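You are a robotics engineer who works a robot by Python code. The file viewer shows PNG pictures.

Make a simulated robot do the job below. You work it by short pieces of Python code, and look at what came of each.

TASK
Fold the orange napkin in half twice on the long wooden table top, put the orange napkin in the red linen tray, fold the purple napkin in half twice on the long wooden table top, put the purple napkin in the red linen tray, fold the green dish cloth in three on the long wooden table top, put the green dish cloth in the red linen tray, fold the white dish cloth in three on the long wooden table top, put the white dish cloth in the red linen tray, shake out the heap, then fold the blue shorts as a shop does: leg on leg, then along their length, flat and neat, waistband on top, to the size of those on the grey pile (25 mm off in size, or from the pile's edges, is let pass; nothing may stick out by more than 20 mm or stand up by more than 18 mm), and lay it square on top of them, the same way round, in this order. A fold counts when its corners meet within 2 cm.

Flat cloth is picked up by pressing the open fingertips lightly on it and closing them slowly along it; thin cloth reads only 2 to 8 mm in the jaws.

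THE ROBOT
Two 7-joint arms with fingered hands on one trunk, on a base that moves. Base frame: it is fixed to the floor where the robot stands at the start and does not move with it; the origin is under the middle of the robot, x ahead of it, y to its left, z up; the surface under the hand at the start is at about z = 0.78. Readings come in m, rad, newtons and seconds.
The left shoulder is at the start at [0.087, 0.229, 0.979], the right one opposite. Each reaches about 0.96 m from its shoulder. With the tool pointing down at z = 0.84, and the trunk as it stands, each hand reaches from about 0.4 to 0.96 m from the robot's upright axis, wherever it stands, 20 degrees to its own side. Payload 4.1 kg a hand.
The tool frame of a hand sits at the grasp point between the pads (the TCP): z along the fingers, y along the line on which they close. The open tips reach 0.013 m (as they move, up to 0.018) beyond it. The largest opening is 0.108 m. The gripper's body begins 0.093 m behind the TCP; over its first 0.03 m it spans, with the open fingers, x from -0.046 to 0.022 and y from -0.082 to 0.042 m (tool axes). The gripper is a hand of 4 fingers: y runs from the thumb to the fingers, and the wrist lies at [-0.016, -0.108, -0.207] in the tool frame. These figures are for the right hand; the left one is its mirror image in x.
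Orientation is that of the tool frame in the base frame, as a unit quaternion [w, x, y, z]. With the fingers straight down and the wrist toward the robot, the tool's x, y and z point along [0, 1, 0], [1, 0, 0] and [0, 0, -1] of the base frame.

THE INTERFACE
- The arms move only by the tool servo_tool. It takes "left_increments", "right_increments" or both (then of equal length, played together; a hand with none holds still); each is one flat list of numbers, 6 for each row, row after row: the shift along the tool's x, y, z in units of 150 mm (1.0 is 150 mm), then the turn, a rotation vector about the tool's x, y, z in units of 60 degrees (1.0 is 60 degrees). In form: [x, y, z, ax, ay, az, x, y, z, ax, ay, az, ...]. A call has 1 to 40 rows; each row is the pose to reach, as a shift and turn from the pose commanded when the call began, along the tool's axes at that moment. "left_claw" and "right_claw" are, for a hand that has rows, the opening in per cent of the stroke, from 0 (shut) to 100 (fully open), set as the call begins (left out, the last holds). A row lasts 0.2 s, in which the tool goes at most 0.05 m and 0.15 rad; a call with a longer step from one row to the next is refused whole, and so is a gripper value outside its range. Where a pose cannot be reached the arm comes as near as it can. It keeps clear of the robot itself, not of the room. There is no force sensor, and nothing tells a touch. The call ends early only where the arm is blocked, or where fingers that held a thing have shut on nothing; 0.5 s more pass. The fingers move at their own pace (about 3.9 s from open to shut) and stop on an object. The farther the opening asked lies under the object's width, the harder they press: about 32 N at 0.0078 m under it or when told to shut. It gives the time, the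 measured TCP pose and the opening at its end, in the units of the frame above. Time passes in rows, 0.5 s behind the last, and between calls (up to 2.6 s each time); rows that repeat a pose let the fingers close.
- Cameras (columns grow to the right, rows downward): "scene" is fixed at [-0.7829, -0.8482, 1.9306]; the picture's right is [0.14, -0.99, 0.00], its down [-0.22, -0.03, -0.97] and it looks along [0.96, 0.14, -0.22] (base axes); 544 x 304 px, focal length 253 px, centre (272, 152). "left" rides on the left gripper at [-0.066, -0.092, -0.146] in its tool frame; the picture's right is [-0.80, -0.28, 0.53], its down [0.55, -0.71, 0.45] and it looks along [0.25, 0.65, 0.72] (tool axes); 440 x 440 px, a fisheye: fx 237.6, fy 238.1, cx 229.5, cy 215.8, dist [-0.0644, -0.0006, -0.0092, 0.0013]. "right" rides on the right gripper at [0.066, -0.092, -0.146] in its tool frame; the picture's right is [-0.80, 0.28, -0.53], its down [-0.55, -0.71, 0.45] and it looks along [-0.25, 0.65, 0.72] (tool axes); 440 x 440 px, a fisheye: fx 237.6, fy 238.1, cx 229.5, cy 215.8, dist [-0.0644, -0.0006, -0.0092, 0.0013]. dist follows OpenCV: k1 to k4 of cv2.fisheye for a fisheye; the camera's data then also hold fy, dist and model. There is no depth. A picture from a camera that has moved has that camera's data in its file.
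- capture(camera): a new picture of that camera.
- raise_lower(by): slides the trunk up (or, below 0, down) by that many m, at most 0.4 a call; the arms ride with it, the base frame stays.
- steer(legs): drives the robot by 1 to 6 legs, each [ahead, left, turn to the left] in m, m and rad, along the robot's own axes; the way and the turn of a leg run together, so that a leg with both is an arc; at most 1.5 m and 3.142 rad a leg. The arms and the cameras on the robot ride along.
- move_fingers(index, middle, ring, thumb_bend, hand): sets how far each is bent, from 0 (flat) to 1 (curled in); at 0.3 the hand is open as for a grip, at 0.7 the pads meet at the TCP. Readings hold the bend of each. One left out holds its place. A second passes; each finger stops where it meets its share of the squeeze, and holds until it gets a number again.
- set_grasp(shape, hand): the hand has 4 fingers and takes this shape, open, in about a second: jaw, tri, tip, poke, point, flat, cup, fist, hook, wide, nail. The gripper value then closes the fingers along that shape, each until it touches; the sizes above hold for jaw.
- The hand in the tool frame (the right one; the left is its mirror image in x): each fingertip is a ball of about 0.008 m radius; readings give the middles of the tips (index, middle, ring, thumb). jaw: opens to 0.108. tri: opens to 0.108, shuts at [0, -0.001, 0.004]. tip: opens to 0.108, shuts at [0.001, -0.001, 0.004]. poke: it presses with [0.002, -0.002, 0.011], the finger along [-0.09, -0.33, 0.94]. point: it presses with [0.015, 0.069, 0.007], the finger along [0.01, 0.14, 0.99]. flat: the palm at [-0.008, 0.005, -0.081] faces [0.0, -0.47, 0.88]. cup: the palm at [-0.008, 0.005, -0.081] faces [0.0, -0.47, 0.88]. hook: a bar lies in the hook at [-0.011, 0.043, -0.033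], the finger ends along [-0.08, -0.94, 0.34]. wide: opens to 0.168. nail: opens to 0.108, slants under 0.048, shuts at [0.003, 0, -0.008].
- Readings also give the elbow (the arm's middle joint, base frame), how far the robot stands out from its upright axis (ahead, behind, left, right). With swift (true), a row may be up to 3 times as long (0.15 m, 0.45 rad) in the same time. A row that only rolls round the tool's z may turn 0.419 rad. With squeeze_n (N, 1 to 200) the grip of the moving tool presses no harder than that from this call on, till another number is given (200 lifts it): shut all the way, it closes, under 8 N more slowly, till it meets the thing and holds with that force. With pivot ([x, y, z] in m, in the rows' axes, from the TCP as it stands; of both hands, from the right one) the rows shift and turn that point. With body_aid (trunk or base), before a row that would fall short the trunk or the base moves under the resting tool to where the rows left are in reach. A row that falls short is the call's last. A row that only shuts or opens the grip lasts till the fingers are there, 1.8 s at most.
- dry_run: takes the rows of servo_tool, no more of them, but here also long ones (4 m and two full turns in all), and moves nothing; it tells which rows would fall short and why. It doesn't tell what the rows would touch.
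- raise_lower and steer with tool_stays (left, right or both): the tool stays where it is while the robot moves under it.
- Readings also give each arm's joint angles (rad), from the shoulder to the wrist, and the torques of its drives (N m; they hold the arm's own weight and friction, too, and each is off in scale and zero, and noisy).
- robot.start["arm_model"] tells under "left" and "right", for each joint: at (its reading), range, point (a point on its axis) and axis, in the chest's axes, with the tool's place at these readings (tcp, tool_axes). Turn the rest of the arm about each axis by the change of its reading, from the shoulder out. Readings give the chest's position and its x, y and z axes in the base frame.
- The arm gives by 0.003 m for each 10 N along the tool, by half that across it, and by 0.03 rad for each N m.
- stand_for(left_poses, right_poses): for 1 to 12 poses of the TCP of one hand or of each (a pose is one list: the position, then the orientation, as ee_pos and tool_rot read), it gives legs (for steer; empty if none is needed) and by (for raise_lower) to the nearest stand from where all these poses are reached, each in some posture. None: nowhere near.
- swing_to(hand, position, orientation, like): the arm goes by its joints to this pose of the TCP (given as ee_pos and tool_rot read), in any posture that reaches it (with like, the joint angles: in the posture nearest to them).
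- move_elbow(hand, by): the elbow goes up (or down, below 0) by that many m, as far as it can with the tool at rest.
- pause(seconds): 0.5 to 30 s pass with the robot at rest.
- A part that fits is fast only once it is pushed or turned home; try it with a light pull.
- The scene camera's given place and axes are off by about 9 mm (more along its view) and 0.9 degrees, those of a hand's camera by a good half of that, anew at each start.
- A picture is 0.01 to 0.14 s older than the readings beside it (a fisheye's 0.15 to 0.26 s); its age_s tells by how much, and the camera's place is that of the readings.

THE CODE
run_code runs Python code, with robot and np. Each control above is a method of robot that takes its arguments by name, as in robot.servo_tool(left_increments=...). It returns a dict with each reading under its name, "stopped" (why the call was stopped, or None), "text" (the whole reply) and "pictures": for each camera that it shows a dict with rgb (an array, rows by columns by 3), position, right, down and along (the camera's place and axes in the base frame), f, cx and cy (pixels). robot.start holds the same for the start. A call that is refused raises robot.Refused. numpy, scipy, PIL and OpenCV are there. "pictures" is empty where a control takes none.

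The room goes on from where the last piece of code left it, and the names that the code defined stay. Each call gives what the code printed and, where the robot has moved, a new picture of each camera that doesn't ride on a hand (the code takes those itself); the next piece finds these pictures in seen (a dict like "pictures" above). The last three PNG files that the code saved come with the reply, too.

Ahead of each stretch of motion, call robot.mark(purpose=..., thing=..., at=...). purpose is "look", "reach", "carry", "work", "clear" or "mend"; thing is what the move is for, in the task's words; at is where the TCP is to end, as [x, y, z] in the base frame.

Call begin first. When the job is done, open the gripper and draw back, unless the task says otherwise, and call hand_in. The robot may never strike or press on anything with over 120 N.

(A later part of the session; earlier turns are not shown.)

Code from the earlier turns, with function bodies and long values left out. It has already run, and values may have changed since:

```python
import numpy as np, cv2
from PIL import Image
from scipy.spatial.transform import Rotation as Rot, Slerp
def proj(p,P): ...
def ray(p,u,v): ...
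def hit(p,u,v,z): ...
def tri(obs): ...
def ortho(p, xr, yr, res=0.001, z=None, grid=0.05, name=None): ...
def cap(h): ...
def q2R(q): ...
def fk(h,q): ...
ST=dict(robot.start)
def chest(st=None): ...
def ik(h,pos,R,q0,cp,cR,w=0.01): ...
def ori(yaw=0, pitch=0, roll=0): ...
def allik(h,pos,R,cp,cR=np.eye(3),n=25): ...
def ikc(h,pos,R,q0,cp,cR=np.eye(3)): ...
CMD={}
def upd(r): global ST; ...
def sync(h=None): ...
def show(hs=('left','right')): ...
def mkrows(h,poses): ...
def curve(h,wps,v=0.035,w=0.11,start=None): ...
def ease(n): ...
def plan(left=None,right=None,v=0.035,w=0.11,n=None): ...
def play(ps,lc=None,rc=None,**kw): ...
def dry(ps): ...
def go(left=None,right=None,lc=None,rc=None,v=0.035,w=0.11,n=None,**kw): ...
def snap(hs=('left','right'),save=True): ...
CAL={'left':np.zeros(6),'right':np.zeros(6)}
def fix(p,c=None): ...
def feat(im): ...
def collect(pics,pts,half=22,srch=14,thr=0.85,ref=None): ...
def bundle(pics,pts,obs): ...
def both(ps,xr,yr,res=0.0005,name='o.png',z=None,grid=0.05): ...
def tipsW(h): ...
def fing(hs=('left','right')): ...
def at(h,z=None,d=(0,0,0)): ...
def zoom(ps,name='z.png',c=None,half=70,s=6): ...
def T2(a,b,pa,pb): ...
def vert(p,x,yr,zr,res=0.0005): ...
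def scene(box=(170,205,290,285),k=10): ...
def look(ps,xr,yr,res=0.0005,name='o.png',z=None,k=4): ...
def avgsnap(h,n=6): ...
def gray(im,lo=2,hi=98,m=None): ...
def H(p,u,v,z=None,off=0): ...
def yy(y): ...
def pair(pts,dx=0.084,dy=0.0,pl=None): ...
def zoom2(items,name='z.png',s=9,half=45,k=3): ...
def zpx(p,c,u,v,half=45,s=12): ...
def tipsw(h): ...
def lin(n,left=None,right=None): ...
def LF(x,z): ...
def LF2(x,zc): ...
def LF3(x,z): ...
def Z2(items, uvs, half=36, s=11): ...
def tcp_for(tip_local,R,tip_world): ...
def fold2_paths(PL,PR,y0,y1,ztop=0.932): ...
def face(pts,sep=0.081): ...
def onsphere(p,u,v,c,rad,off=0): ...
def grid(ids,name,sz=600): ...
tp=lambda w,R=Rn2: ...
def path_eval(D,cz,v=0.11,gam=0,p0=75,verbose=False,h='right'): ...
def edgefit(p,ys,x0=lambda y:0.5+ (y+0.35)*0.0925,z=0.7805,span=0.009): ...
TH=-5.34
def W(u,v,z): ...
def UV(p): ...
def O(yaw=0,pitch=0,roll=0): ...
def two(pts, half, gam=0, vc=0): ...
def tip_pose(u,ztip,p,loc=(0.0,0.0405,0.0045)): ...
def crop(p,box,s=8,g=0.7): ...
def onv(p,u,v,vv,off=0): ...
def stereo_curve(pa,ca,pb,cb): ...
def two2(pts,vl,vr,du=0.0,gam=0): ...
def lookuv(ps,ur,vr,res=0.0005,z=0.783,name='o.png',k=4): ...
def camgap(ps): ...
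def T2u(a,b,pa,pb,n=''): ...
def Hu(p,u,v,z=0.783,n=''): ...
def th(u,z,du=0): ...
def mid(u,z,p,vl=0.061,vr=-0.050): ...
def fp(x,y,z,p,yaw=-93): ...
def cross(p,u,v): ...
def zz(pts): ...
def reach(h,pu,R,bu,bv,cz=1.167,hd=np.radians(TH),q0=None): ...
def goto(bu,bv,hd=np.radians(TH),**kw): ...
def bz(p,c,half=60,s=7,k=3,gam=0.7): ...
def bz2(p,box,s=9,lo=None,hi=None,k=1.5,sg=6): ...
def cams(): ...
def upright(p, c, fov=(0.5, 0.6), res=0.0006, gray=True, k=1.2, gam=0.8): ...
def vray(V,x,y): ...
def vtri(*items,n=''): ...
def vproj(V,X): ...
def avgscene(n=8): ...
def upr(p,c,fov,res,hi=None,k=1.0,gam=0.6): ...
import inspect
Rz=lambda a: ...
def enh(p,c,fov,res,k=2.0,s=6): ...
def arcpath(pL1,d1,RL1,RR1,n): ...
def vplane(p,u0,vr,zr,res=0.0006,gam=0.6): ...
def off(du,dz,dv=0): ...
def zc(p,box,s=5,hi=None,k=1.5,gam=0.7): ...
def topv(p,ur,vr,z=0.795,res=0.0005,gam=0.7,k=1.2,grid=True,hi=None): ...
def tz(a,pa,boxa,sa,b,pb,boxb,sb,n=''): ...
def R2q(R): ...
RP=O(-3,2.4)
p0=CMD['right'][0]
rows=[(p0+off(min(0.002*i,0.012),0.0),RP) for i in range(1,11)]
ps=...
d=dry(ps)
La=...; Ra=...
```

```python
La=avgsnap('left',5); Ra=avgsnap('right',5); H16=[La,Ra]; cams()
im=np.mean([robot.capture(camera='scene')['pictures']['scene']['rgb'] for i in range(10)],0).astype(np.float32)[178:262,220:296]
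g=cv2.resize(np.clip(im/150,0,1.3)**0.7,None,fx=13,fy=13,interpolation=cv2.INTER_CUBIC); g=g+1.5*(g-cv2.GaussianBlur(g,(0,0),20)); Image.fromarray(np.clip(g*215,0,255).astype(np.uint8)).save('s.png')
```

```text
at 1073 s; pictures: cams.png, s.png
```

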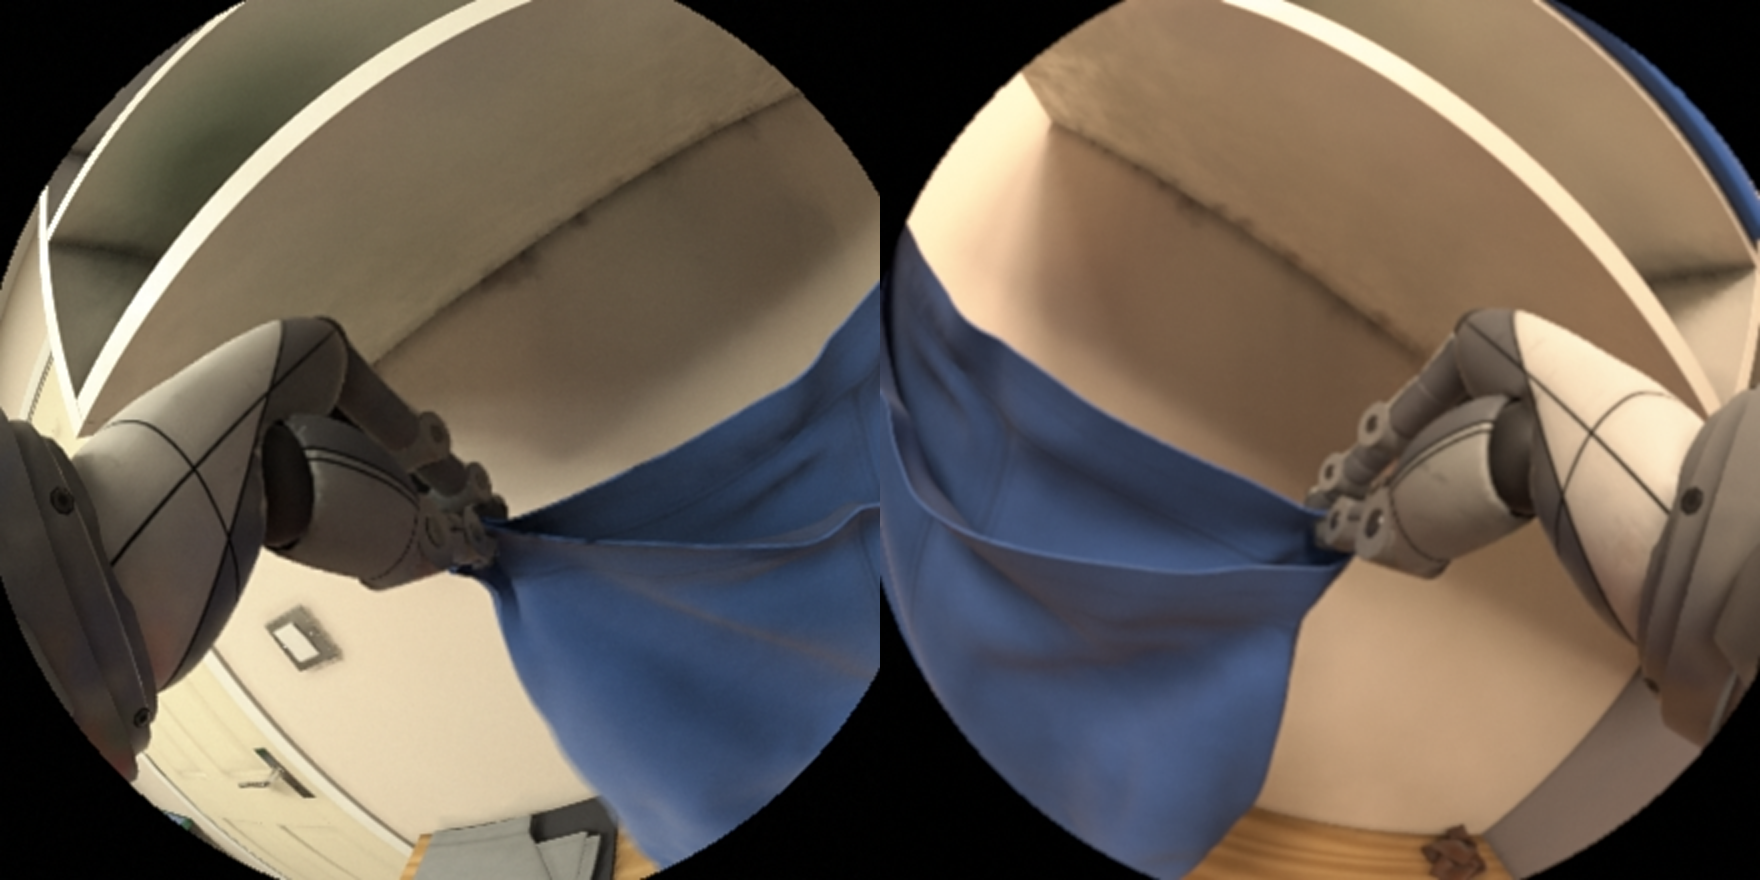

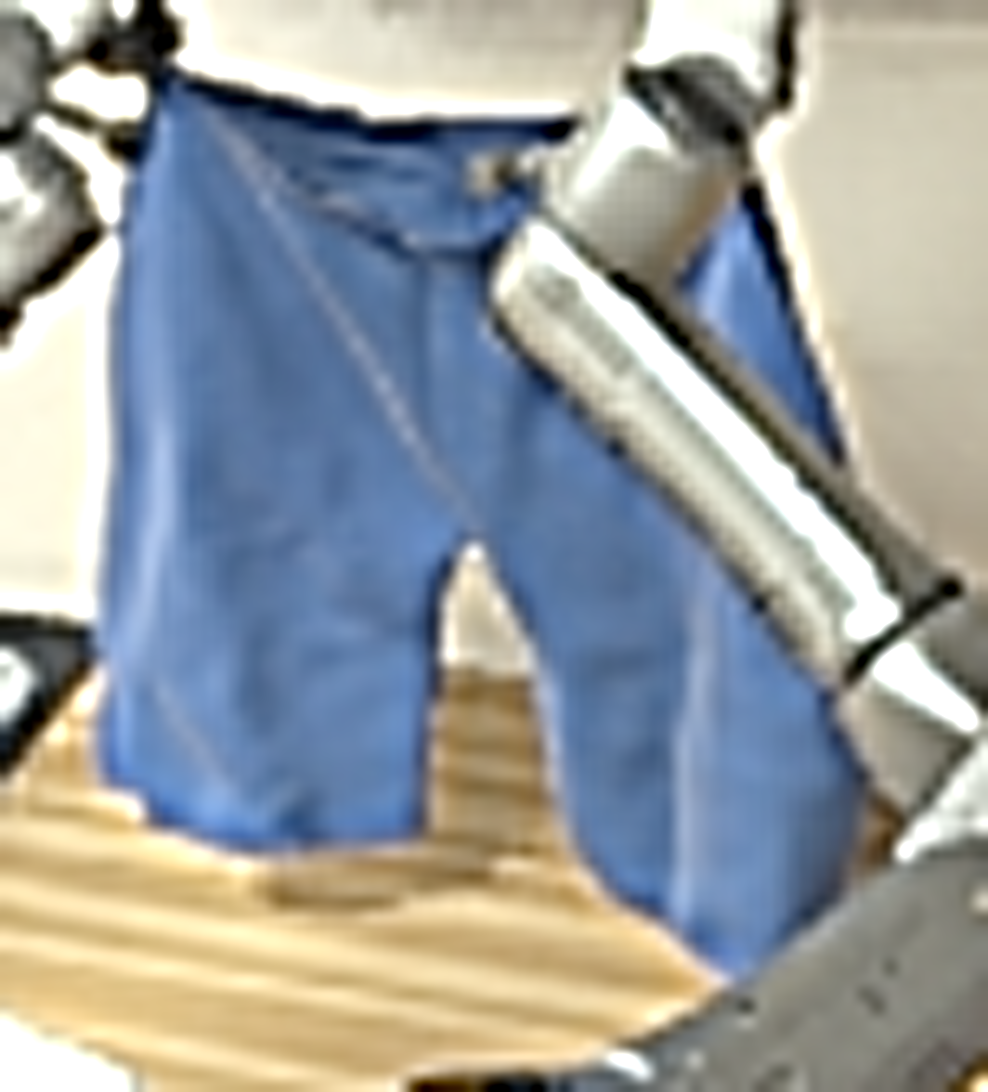

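```python
robot.mark(purpose='work',thing='blue shorts',at=[float(x) for x in W(-0.02,-0.322,0.80)])
pts=[(0.40,1.305,54),(0.44,1.295,56),(0.435,1.275,56),(0.39,1.245,55),(0.30,1.165,52),(0.18,1.04,48),(0.11,0.965,48)]
ps=plan(**two2(pts,0.011,-0.322),v=0.028)
d=dry(ps); print(len(ps['left']))
if 'every row is in reach' in d['text']:
    play(ps)
    La=avgsnap('left',3); Ra=avgsnap('right',3); cams(); show(); scene((195,195,315,290),9)
```

```text
every row is in reach
left fingertips at the last pose, as now bent (base frame): [[0.622, -0.292, 0.964], [0.621, -0.274, 0.964], [0.618, -0.254, 0.964], [0.615, -0.282, 0.958]]
right fingertips at the last pose, as now bent (base frame): [[0.589, -0.602, 0.963], [0.583, -0.624, 0.961], [0.579, -0.638, 0.963], [0.582, -0.611, 0.958]]
22
left pos [0.6144, -0.2812, 0.9648] err [-0.0008 -0.0019 -0.0002] [-0.004 -0.     0.   ] w 0.0 q [ 0.27  0.44 -0.65  2.23 -0.6  -1.13  0.95] el [0.227, -0.021, 0.833]
right pos [0.5822, -0.6108, 0.9648] err [-0.0021  0.     -0.0002] [-0.001 -0.003  0.009] w 0.0 q [ 0.36  0.71 -0.8   2.26 -0.59 -1.21  1.23] el [0.179, -0.861, 0.892]
at 1079 s; pictures: scene, cams.png, s.png
```

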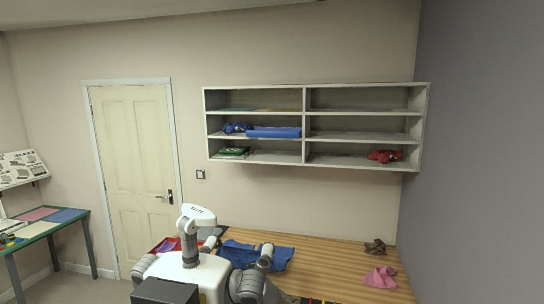

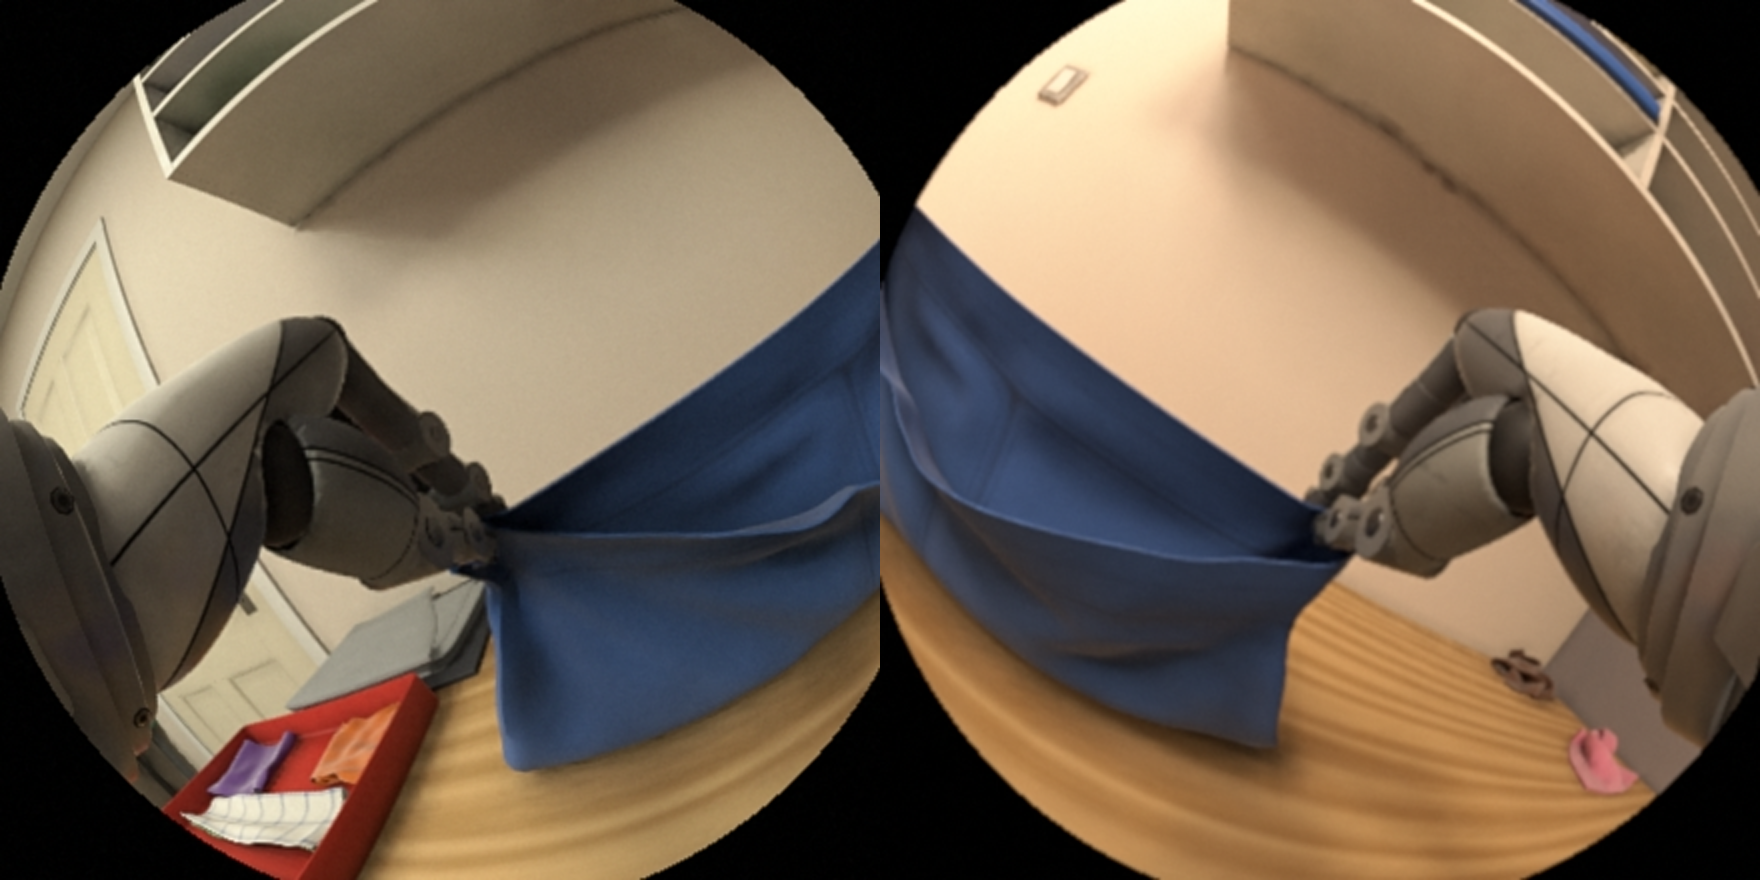

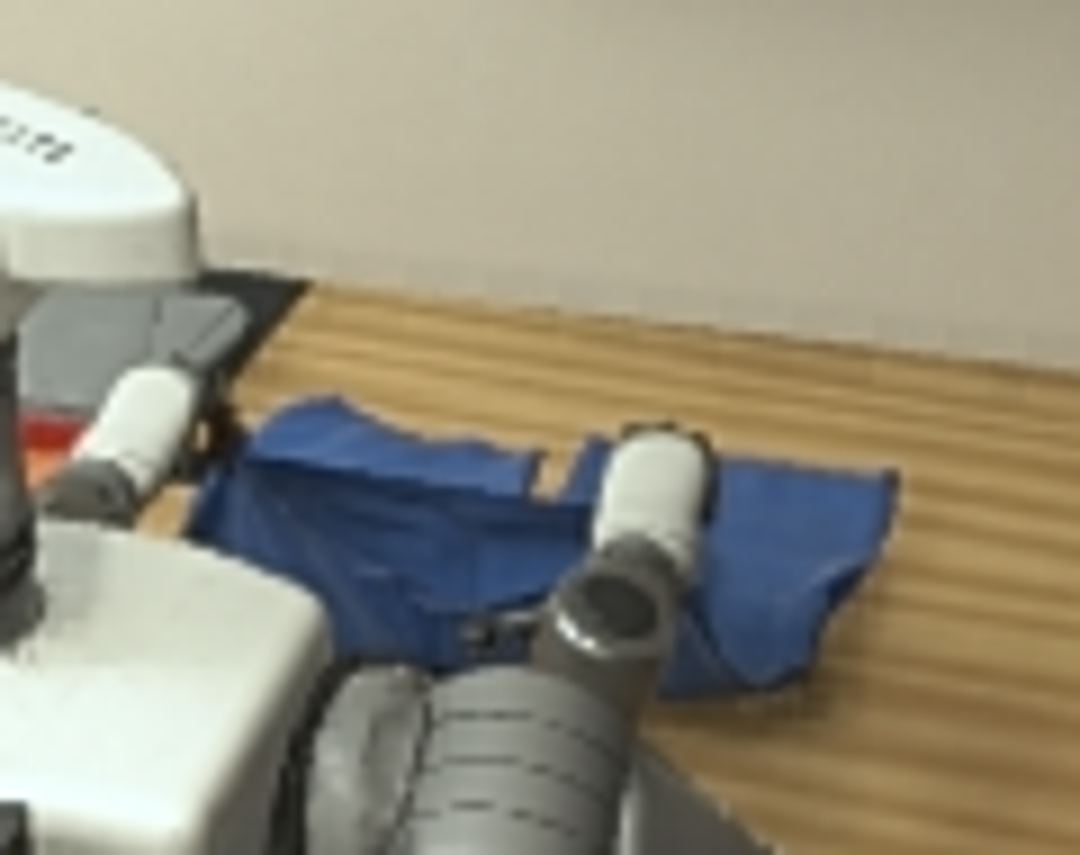

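```python
def elb(h,q,bu,bv,cz,hd=np.radians(TH)):
    cp=W(bu+0.0045,bv,cz); cR=Rot.from_euler('z',hd).as_matrix(); p,Rm,pts=fk(h,q); return np.round(UV(cp+cR@pts[3]),3)
qn=np.array(ST['right_joint angles']); print(UV(ST['right_elbow']),elb('right',qn,-0.498,-0.15,1.167), UV(ST['left_elbow']))
for bu,bv,cz in [(-0.58,-0.15,1.167),(-0.58,-0.03,1.167),(-0.58,-0.15,1.267),(-0.58,-0.05,1.267),(-0.56,-0.05,1.23)]:
    for p,pit in [((-0.07,-0.32,0.80),45),((-0.07,-0.32,0.80),60),((-0.012,-0.33,0.787),68)]:
        q,e,m=reach('right',p,O(0,pit),bu,bv,cz,q0=qn); ql,el,ml=reach('left',(p[0],0.01,p[2]),O(0,pit),bu,bv,cz)
        print(bu,bv,cz,pit,round(e,3),round(m,2),np.round(q,2),elb('right',q,bu,bv,cz),'L',round(el,3),round(ml,2))
```

```text
[-0.2702 -0.6088  0.892 ] [-0.271 -0.61   0.894] [-0.3006  0.232   0.833 ]
-0.58 -0.15 1.167 45 0.0 0.45 [-0.08  0.58 -0.81  2.07 -1.06 -0.9   1.46] [-0.518 -0.579  0.835] L 0.0 0.45
-0.58 -0.15 1.167 60 0.0 0.62 [-0.02  0.66 -0.91  1.89 -1.49 -0.99  1.93] [-0.494 -0.604  0.852] L 0.0 0.63
-0.58 -0.15 1.167 68 0.0 0.82 [ 0.16  0.68 -0.98  1.65 -1.59 -1.09  2.19] [-0.429 -0.605  0.861] L 0.0 0.86
-0.58 -0.03 1.167 45 0.0 0.46 [-0.13  0.94 -0.72  2.05 -1.07 -0.8   1.83] [-0.528 -0.565  0.926] L 0.0 0.59
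-0.58 -0.03 1.167 60 0.0 0.63 [-0.06  0.96 -0.84  1.88 -1.5  -0.97  2.25] [-0.507 -0.569  0.93 ] L 0.0 0.75
-0.58 -0.03 1.167 68 0.0 0.54 [ 0.13  0.93 -0.97  1.63 -1.59 -1.09  2.46] [-0.444 -0.558  0.925] L 0.0 0.75
-0.58 -0.15 1.267 45 0.0 0.76 [-0.05  0.59 -0.88  1.75 -1.32 -0.85  1.86] [-0.509 -0.579  0.935] L 0.0 0.76
-0.58 -0.15 1.267 60 0.0 0.77 [ 0.07  0.64 -1.07  1.57 -1.61 -1.12  2.23] [-0.464 -0.592  0.946] L 0.0 0.8
-0.58 -0.15 1.267 68 0.0 0.56 [ 0.23  0.59 -1.14  1.29 -1.67 -1.23  2.45] [-0.405 -0.572  0.947] L 0.0 0.6
-0.58 -0.05 1.267 45 0.0 0.76 [-0.09  0.81 -0.81  1.75 -1.36 -0.77  2.1 ] [-0.519 -0.549  0.987] L 0.0 0.75
-0.58 -0.05 1.267 60 0.0 0.57 [ 0.06  0.84 -1.06  1.57 -1.6  -1.12  2.43] [-0.47  -0.555  0.995] L 0.0 0.79
-0.58 -0.05 1.267 68 0.001 0.37 [ 0.21  0.76 -1.13  1.29 -1.67 -1.23  2.63] [-0.415 -0.528  0.983] L 0.0 0.71
-0.56 -0.05 1.23 45 0.0 0.61 [-0.13  0.87 -0.82  1.9  -1.27 -0.83  2.  ] [-0.512 -0.566  0.968] L 0.0 0.71
-0.56 -0.05 1.23 60 0.0 0.66 [-0.01  0.9  -1.    1.72 -1.59 -1.1   2.34] [-0.474 -0.57   0.971] L 0.0 0.81
-0.56 -0.05 1.23 68 0.0 0.47 [ 0.13  0.82 -1.04  1.47 -1.69 -1.17  2.54] [-0.425 -0.548  0.956] L 0.0 0.78
at 1079 s; pictures: none, as the robot has not moved
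```

```python
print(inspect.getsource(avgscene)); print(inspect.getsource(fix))
S=avgscene()
Image.fromarray(topv(S,(-0.1,0.65),(-0.6,0.3),0.785,0.001,k=1.0)).save('u.png')
```

```text
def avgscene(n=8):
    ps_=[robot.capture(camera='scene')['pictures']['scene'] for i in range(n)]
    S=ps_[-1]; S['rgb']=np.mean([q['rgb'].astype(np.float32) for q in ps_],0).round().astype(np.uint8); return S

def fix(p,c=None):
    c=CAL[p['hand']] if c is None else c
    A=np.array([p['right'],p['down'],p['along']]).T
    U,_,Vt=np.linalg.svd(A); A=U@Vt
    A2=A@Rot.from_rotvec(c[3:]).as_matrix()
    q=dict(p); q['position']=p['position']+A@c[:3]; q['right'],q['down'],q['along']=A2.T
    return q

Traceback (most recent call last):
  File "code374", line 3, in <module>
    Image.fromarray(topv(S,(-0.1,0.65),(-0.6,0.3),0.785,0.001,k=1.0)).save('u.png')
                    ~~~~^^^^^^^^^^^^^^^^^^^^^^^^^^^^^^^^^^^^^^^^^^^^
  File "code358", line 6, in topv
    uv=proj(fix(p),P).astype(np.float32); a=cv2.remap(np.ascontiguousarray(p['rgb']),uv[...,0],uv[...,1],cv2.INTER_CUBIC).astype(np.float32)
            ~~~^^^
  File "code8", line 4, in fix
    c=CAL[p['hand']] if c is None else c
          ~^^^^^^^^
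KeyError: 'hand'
at 1079 s; pictures: none, as the robot has not moved
```

```python
print(CAL.keys())
if 'scene' not in CAL: CAL['scene']=np.zeros(6)
S['hand']='scene'
Image.fromarray(topv(S,(-0.1,0.65),(-0.6,0.55),0.785,0.001,k=1.0)).save('u.png')
```

```text
dict_keys(['left', 'right'])
at 1079 s; pictures: u.png
```

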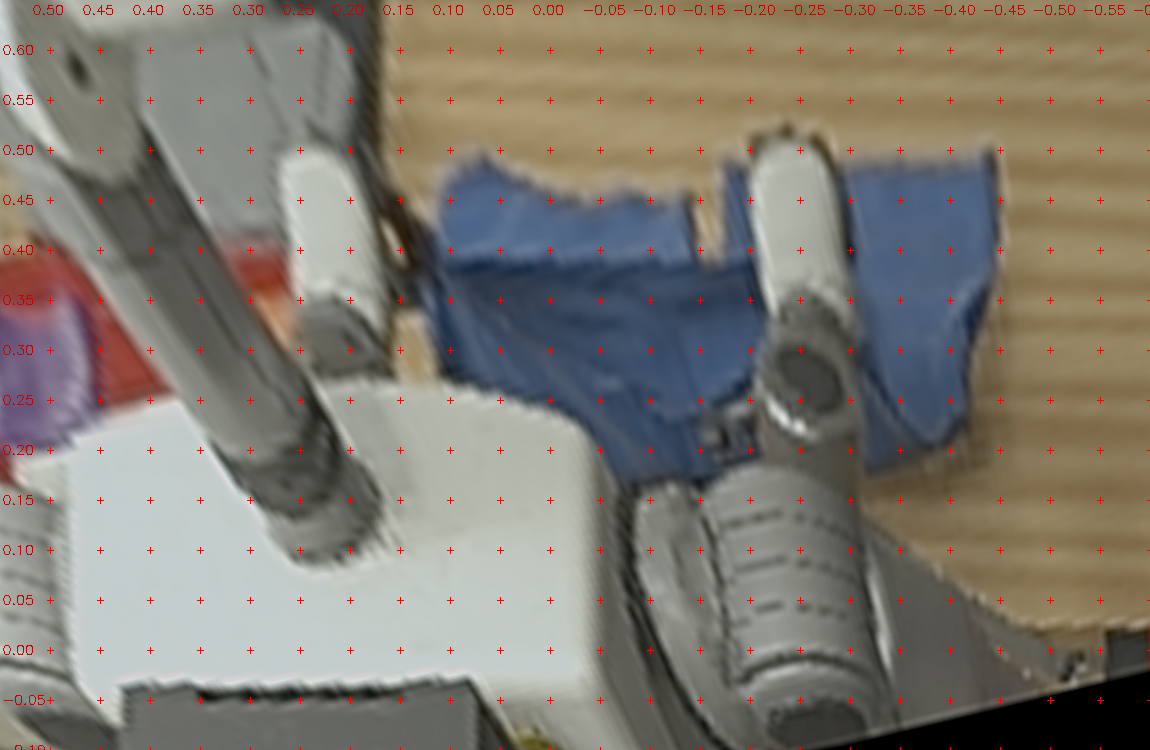

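```python
cl,cr=CMD['left'],CMD['right']
r=upd(robot.raise_lower(by=0.08,tool_stays='both')); sync(); print(r['stopped'],ST['chest position'],[np.round(UV(CMD[h][0]),3) for h in CMD], UV(ST['right_elbow']))
r=upd(robot.steer(legs=[[-0.04,0,0]])); sync(); print(r['stopped'],np.round(UV([*ST['robot x, y, heading'][:2],0]),3),[np.round(UV(CMD[h][0]),3) for h in CMD])
ps=plan(**two2([(0.045,0.895,50)],0.011,-0.322),v=0.022)
d=dry(ps)
if 'every row is in reach' in d['text']:
    play(ps)
    La=avgsnap('left',3); Ra=avgsnap('right',3); cams(); show()
```

```text
None [-0.0023, -0.3828, 1.2443] [array([0.11 , 0.008, 0.964]), array([ 0.109, -0.323,  0.964])] [-0.3098 -0.6045  0.948 ]
None [-0.541 -0.152  0.   ] [array([0.071, 0.008, 0.964]), array([ 0.069, -0.323,  0.964])]
every row is in reach
left fingertips at the last pose, as now bent (base frame): [[0.557, -0.284, 0.896], [0.556, -0.265, 0.895], [0.553, -0.245, 0.895], [0.55, -0.274, 0.889]]
right fingertips at the last pose, as now bent (base frame): [[0.525, -0.595, 0.894], [0.519, -0.617, 0.892], [0.515, -0.631, 0.894], [0.519, -0.603, 0.889]]
left pos [0.5492, -0.274, 0.8953] err [-0.0013 -0.0008  0.0003] [ 0.002  0.003 -0.001] w 0.0 q [-0.02  0.38 -0.63  1.92 -1.07 -0.7   1.35] el [0.075, -0.023, 0.882]
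right pos [0.5191, -0.604, 0.8957] err [-0.0004  0.0008  0.0007] [ 0.    -0.001  0.006] w 0.0 q [ 0.13  0.64 -0.85  1.94 -1.05 -0.93  1.61] el [0.056, -0.837, 0.9289]
at 1084 s; pictures: scene, cams.png
```

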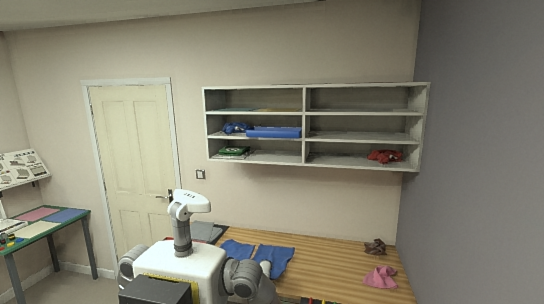

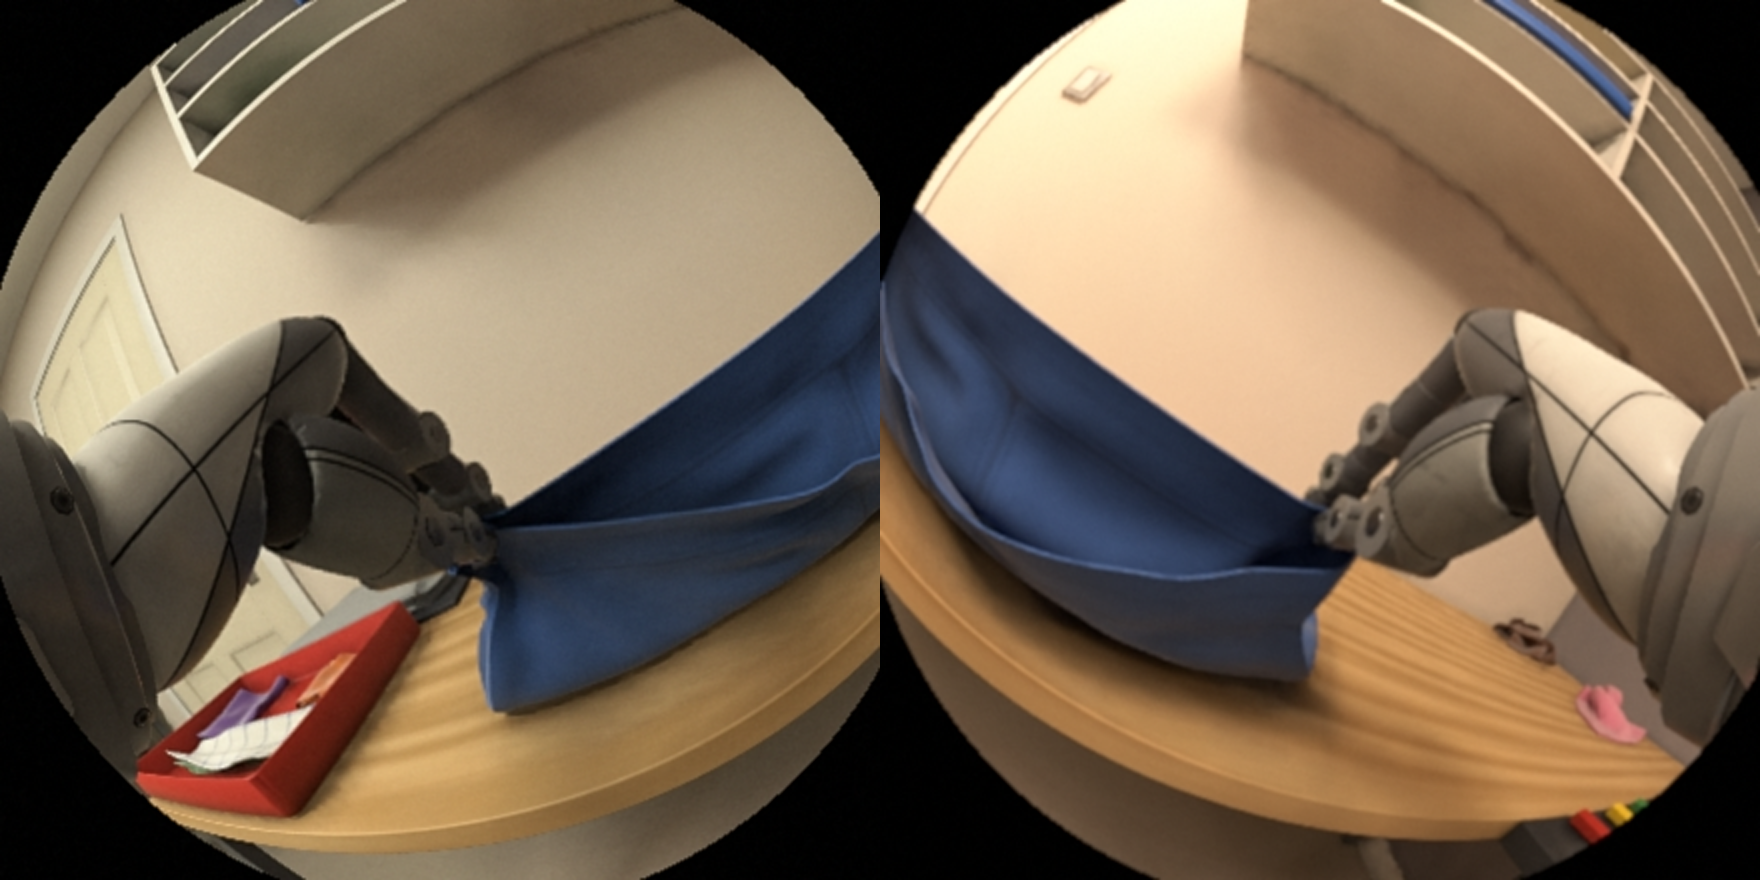

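```python
p0,R0=CMD['right']
rows=[(p0,R0)]*2+[(p0+off(0.0005*i,-0.0005*i,-0.003*i),R0) for i in range(1,6)]
r=play({'right':rows},rc=0,squeeze_n=1.5)
La=avgsnap('left',3); Ra=avgsnap('right',3); cams(); show(); fing()
```

```text
left pos [0.5489, -0.2758, 0.8954] err [-0.0016 -0.0026  0.0004] [ 0.001  0.003 -0.005] w 0.0 q [-0.01  0.38 -0.63  1.92 -1.07 -0.7   1.35] el [0.075, -0.024, 0.882]
right pos [0.5195, -0.6171, 0.893] err [-0.0011  0.0029  0.0005] [ 0.001 -0.002  0.01 ] w 0.0 q [ 0.11  0.67 -0.83  1.93 -1.05 -0.9   1.64] el [0.05, -0.846, 0.9341]
left w 0.0 bend [0.67, 0.71, 0.72, 0.7] tips [[-0.0113, 0.0049, 0.0052], [0.008, 0.0026, 0.0041], [0.0271, 0.0005, 0.0], [-0.0008, -0.0051, 0.0039]] tq [7.65, 4.01, 7.91, 8.76, -1.03, -1.44, -0.26]
right w 0.0 bend [0.66, 0.71, 0.72, 0.7] tips [[0.0111, 0.0066, 0.0051], [-0.0099, 0.0014, 0.0038], [-0.027, 0.0003, 0.0006], [0.0009, -0.0066, 0.0037]] tq [9.94, 9.12, 9.92, 10.5, -1.25, -1.95, -0.44]
at 1086 s; pictures: scene, cams.png
```

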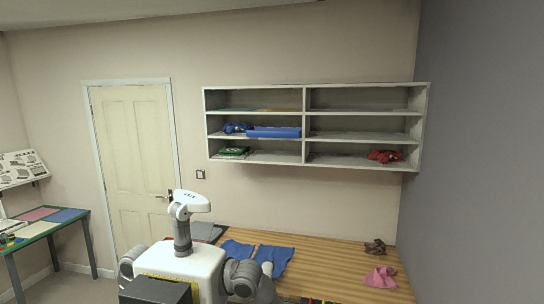

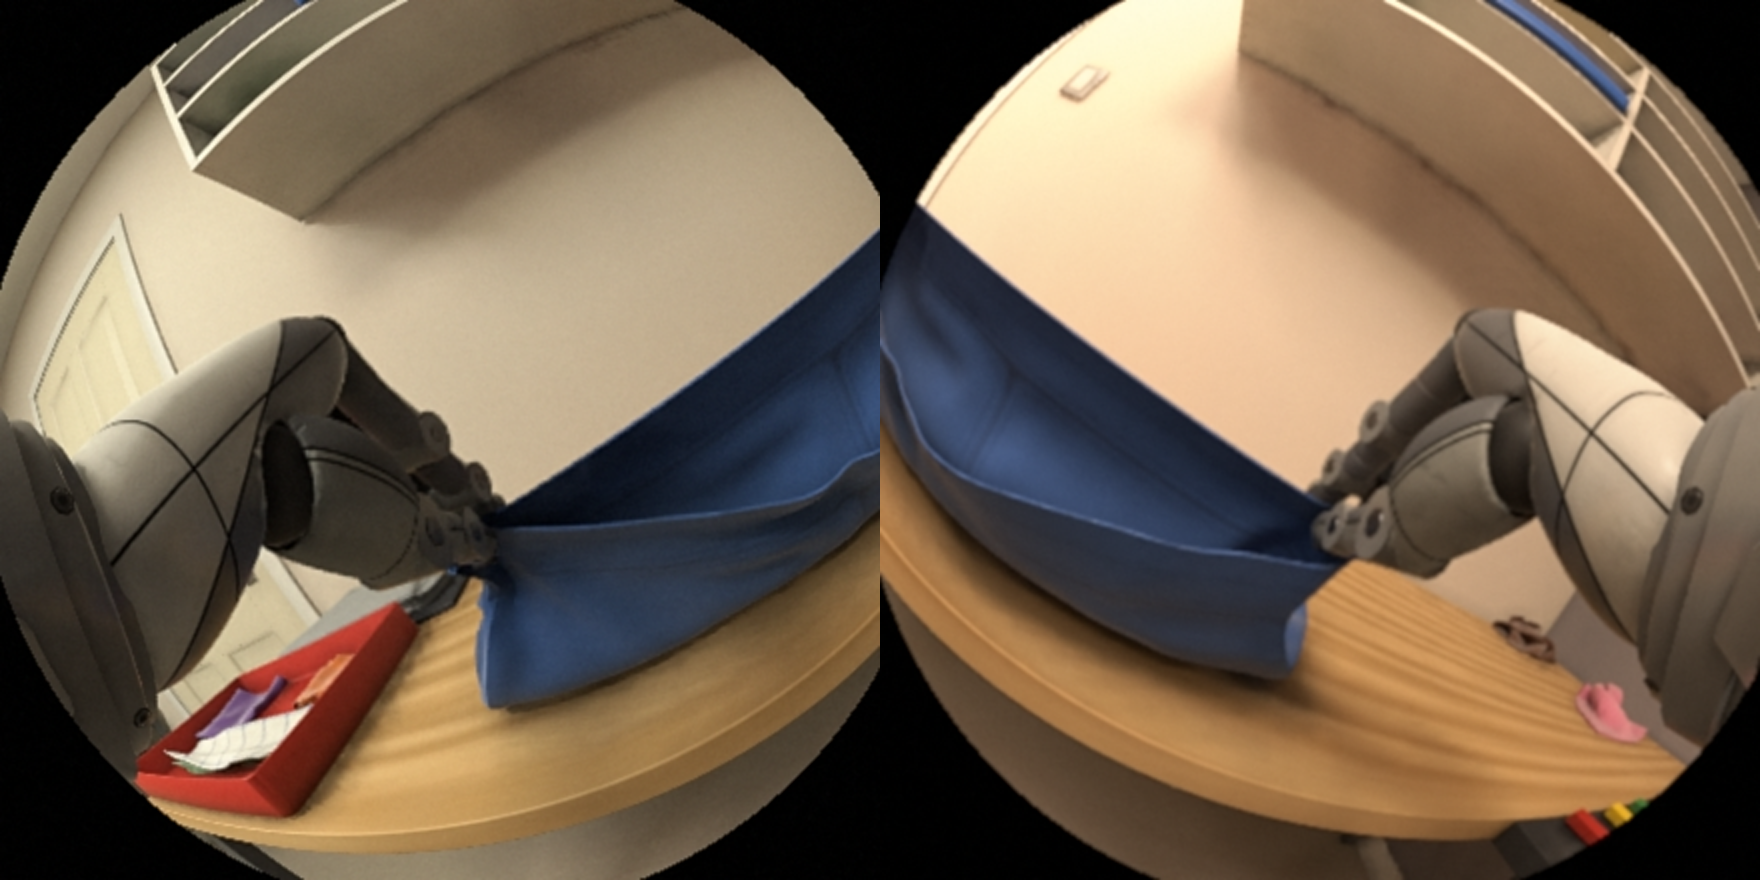

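```python
ps=plan(**two2([(0.02,0.86,51),(-0.012,0.822,53),(-0.024,0.80,55)],0.009,-0.327),v=0.014)
d=dry(ps)
if 'every row is in reach' in d['text']:
    play(ps,squeeze_n=32)
    La=avgsnap('left',3); Ra=avgsnap('right',3); cams(); show(); fing(); print(UV(ST['right_elbow']))
```

```text
every row is in reach
left fingertips at the last pose, as now bent (base frame): [[0.488, -0.28, 0.801], [0.487, -0.261, 0.8], [0.484, -0.241, 0.8], [0.482, -0.27, 0.794]]
right fingertips at the last pose, as now bent (base frame): [[0.459, -0.594, 0.802], [0.454, -0.614, 0.798], [0.448, -0.63, 0.8], [0.449, -0.602, 0.792]]
left pos [0.4821, -0.2683, 0.8] err [0.0005 0.0005 0.    ] [-0.001  0.002 -0.005] w 0.0 q [-0.15  0.44 -0.69  1.69 -1.71 -0.71  2.04] el [0.022, 0.003, 0.891]
right pos [0.4499, -0.6029, 0.8011] err [-0.0005  0.0004  0.0011] [ 0.    -0.     0.004] w 0.0 q [-0.02  0.64 -0.92  1.72 -1.52 -0.95  2.06] el [-0.002, -0.831, 0.921]
left w 0.0 bend [0.68, 0.71, 0.72, 0.7] tips [[-0.0105, 0.0047, 0.0054], [0.008, 0.0026, 0.0041], [0.0271, 0.0005, 0.0], [-0.0008, -0.0051, 0.0039]] tq [5.14, 2.74, 4.33, 9.45, 0.0, -0.86, -0.05]
right w 0.0 bend [0.67, 0.71, 0.72, 0.74] tips [[0.0109, 0.0048, 0.0054], [-0.0095, 0.0023, 0.0055], [-0.027, 0.0003, 0.0006], [0.0014, -0.0009, 0.0004]] tq [7.4, 4.81, 5.86, 13.05, -0.74, -1.02, -0.1]
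[-0.4532 -0.5958  0.921 ]
at 1090 s; pictures: scene, cams.png
```

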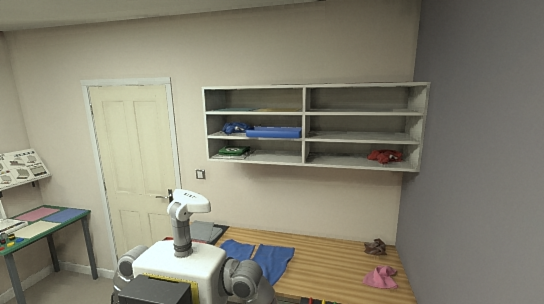

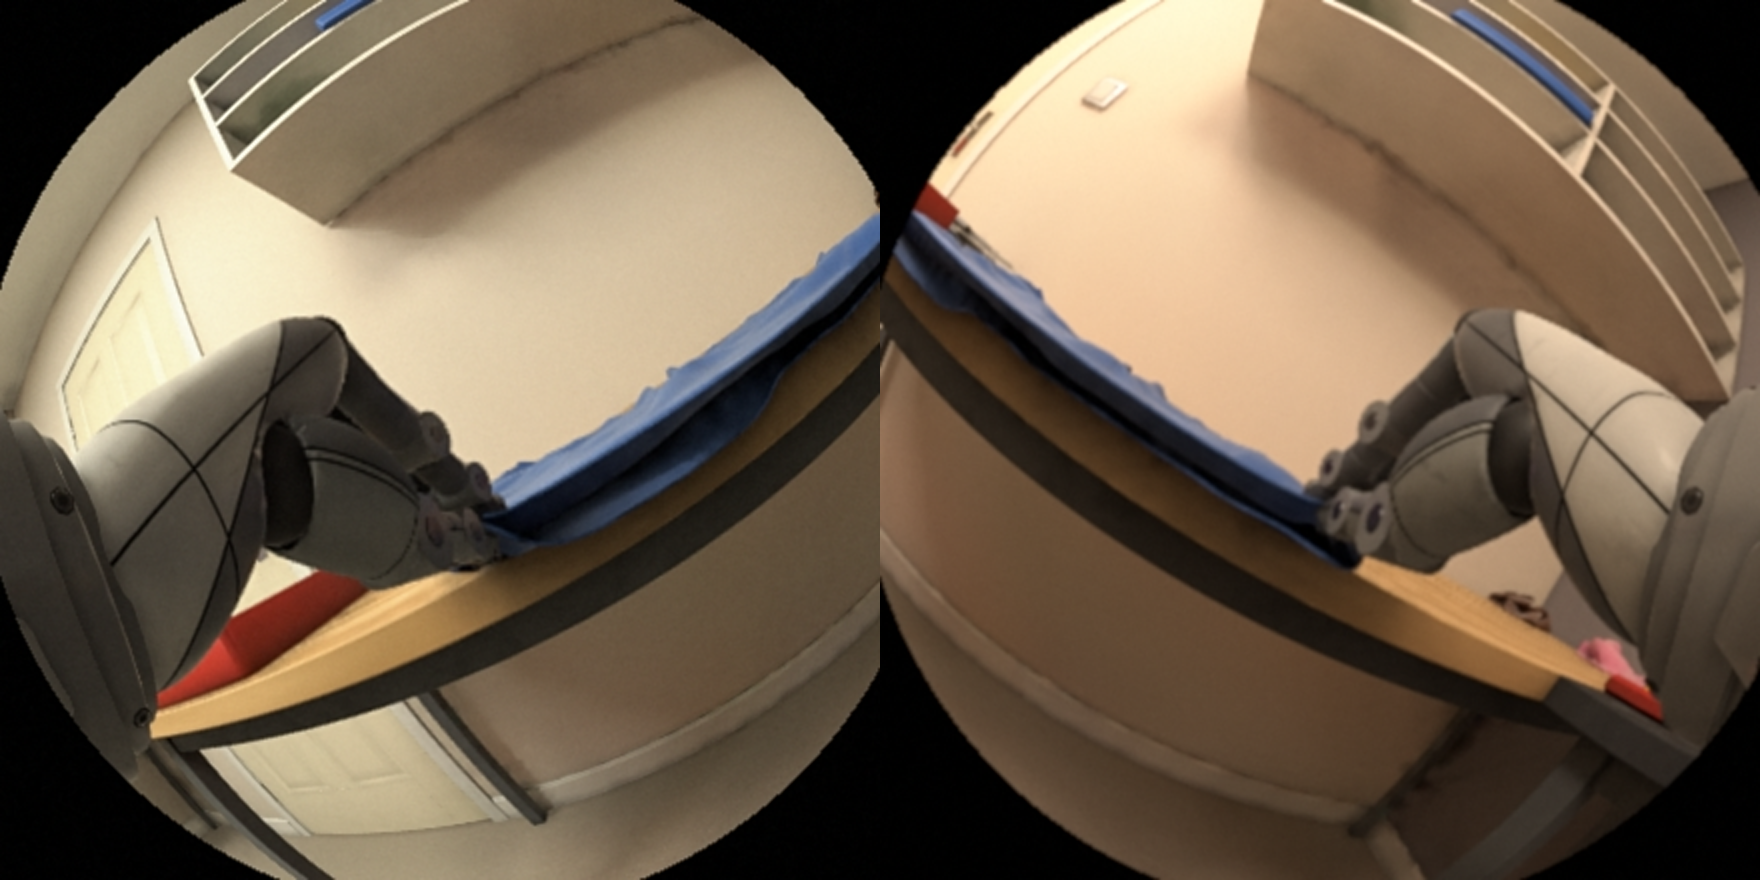

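```python
robot.mark(purpose='clear',thing='blue shorts',at=[float(x) for x in W(0.05,-0.36,1.02)])
p0,R0=CMD['right']
rows=[(p0+off(0.0006*i,0.0006*i,-0.003*i),R0) for i in range(1,7)]
play({'right':rows},rc=18)
ps=plan(right=[(W(-0.045,-0.349,0.808),R0),(W(-0.05,-0.355,0.85),O(0,42)),(W(0.0,-0.36,0.95),O(0,15)),(W(0.07,-0.36,1.03),O(0,-5))],v=0.025)
d=dry(ps)
if 'every row is in reach' in d['text']:
    play(ps,rc=33)
    La=avgsnap('left',3); Ra=avgsnap('right',6); cams(); show(); H17=[La,Ra]
    Image.fromarray(topv(Ra,(-0.08,0.56),(-0.55,0.22),0.784,0.0006)).save('u.png')
```

```text
every row is in reach
right fingertips at the last pose, as now bent (base frame): [[0.558, -0.637, 1.025], [0.558, -0.656, 1.024], [0.556, -0.674, 1.028], [0.524, -0.643, 1.028]]
left pos [0.4817, -0.2689, 0.8004] err [ 0.0001 -0.0001  0.0004] [ 0.     0.002 -0.002] w 0.0 q [-0.15  0.44 -0.69  1.7  -1.71 -0.71  2.04] el [0.021, 0.003, 0.891]
right pos [0.5404, -0.6452, 1.0305] err [-0.0005 -0.0002  0.0005] [ 0.    -0.001 -0.002] w 0.0347 q [ 0.76  0.84 -0.61  2.2   0.76 -1.77  1.08] el [0.251, -0.882, 1.087]
at 1097 s; pictures: scene, cams.png, u.png
```

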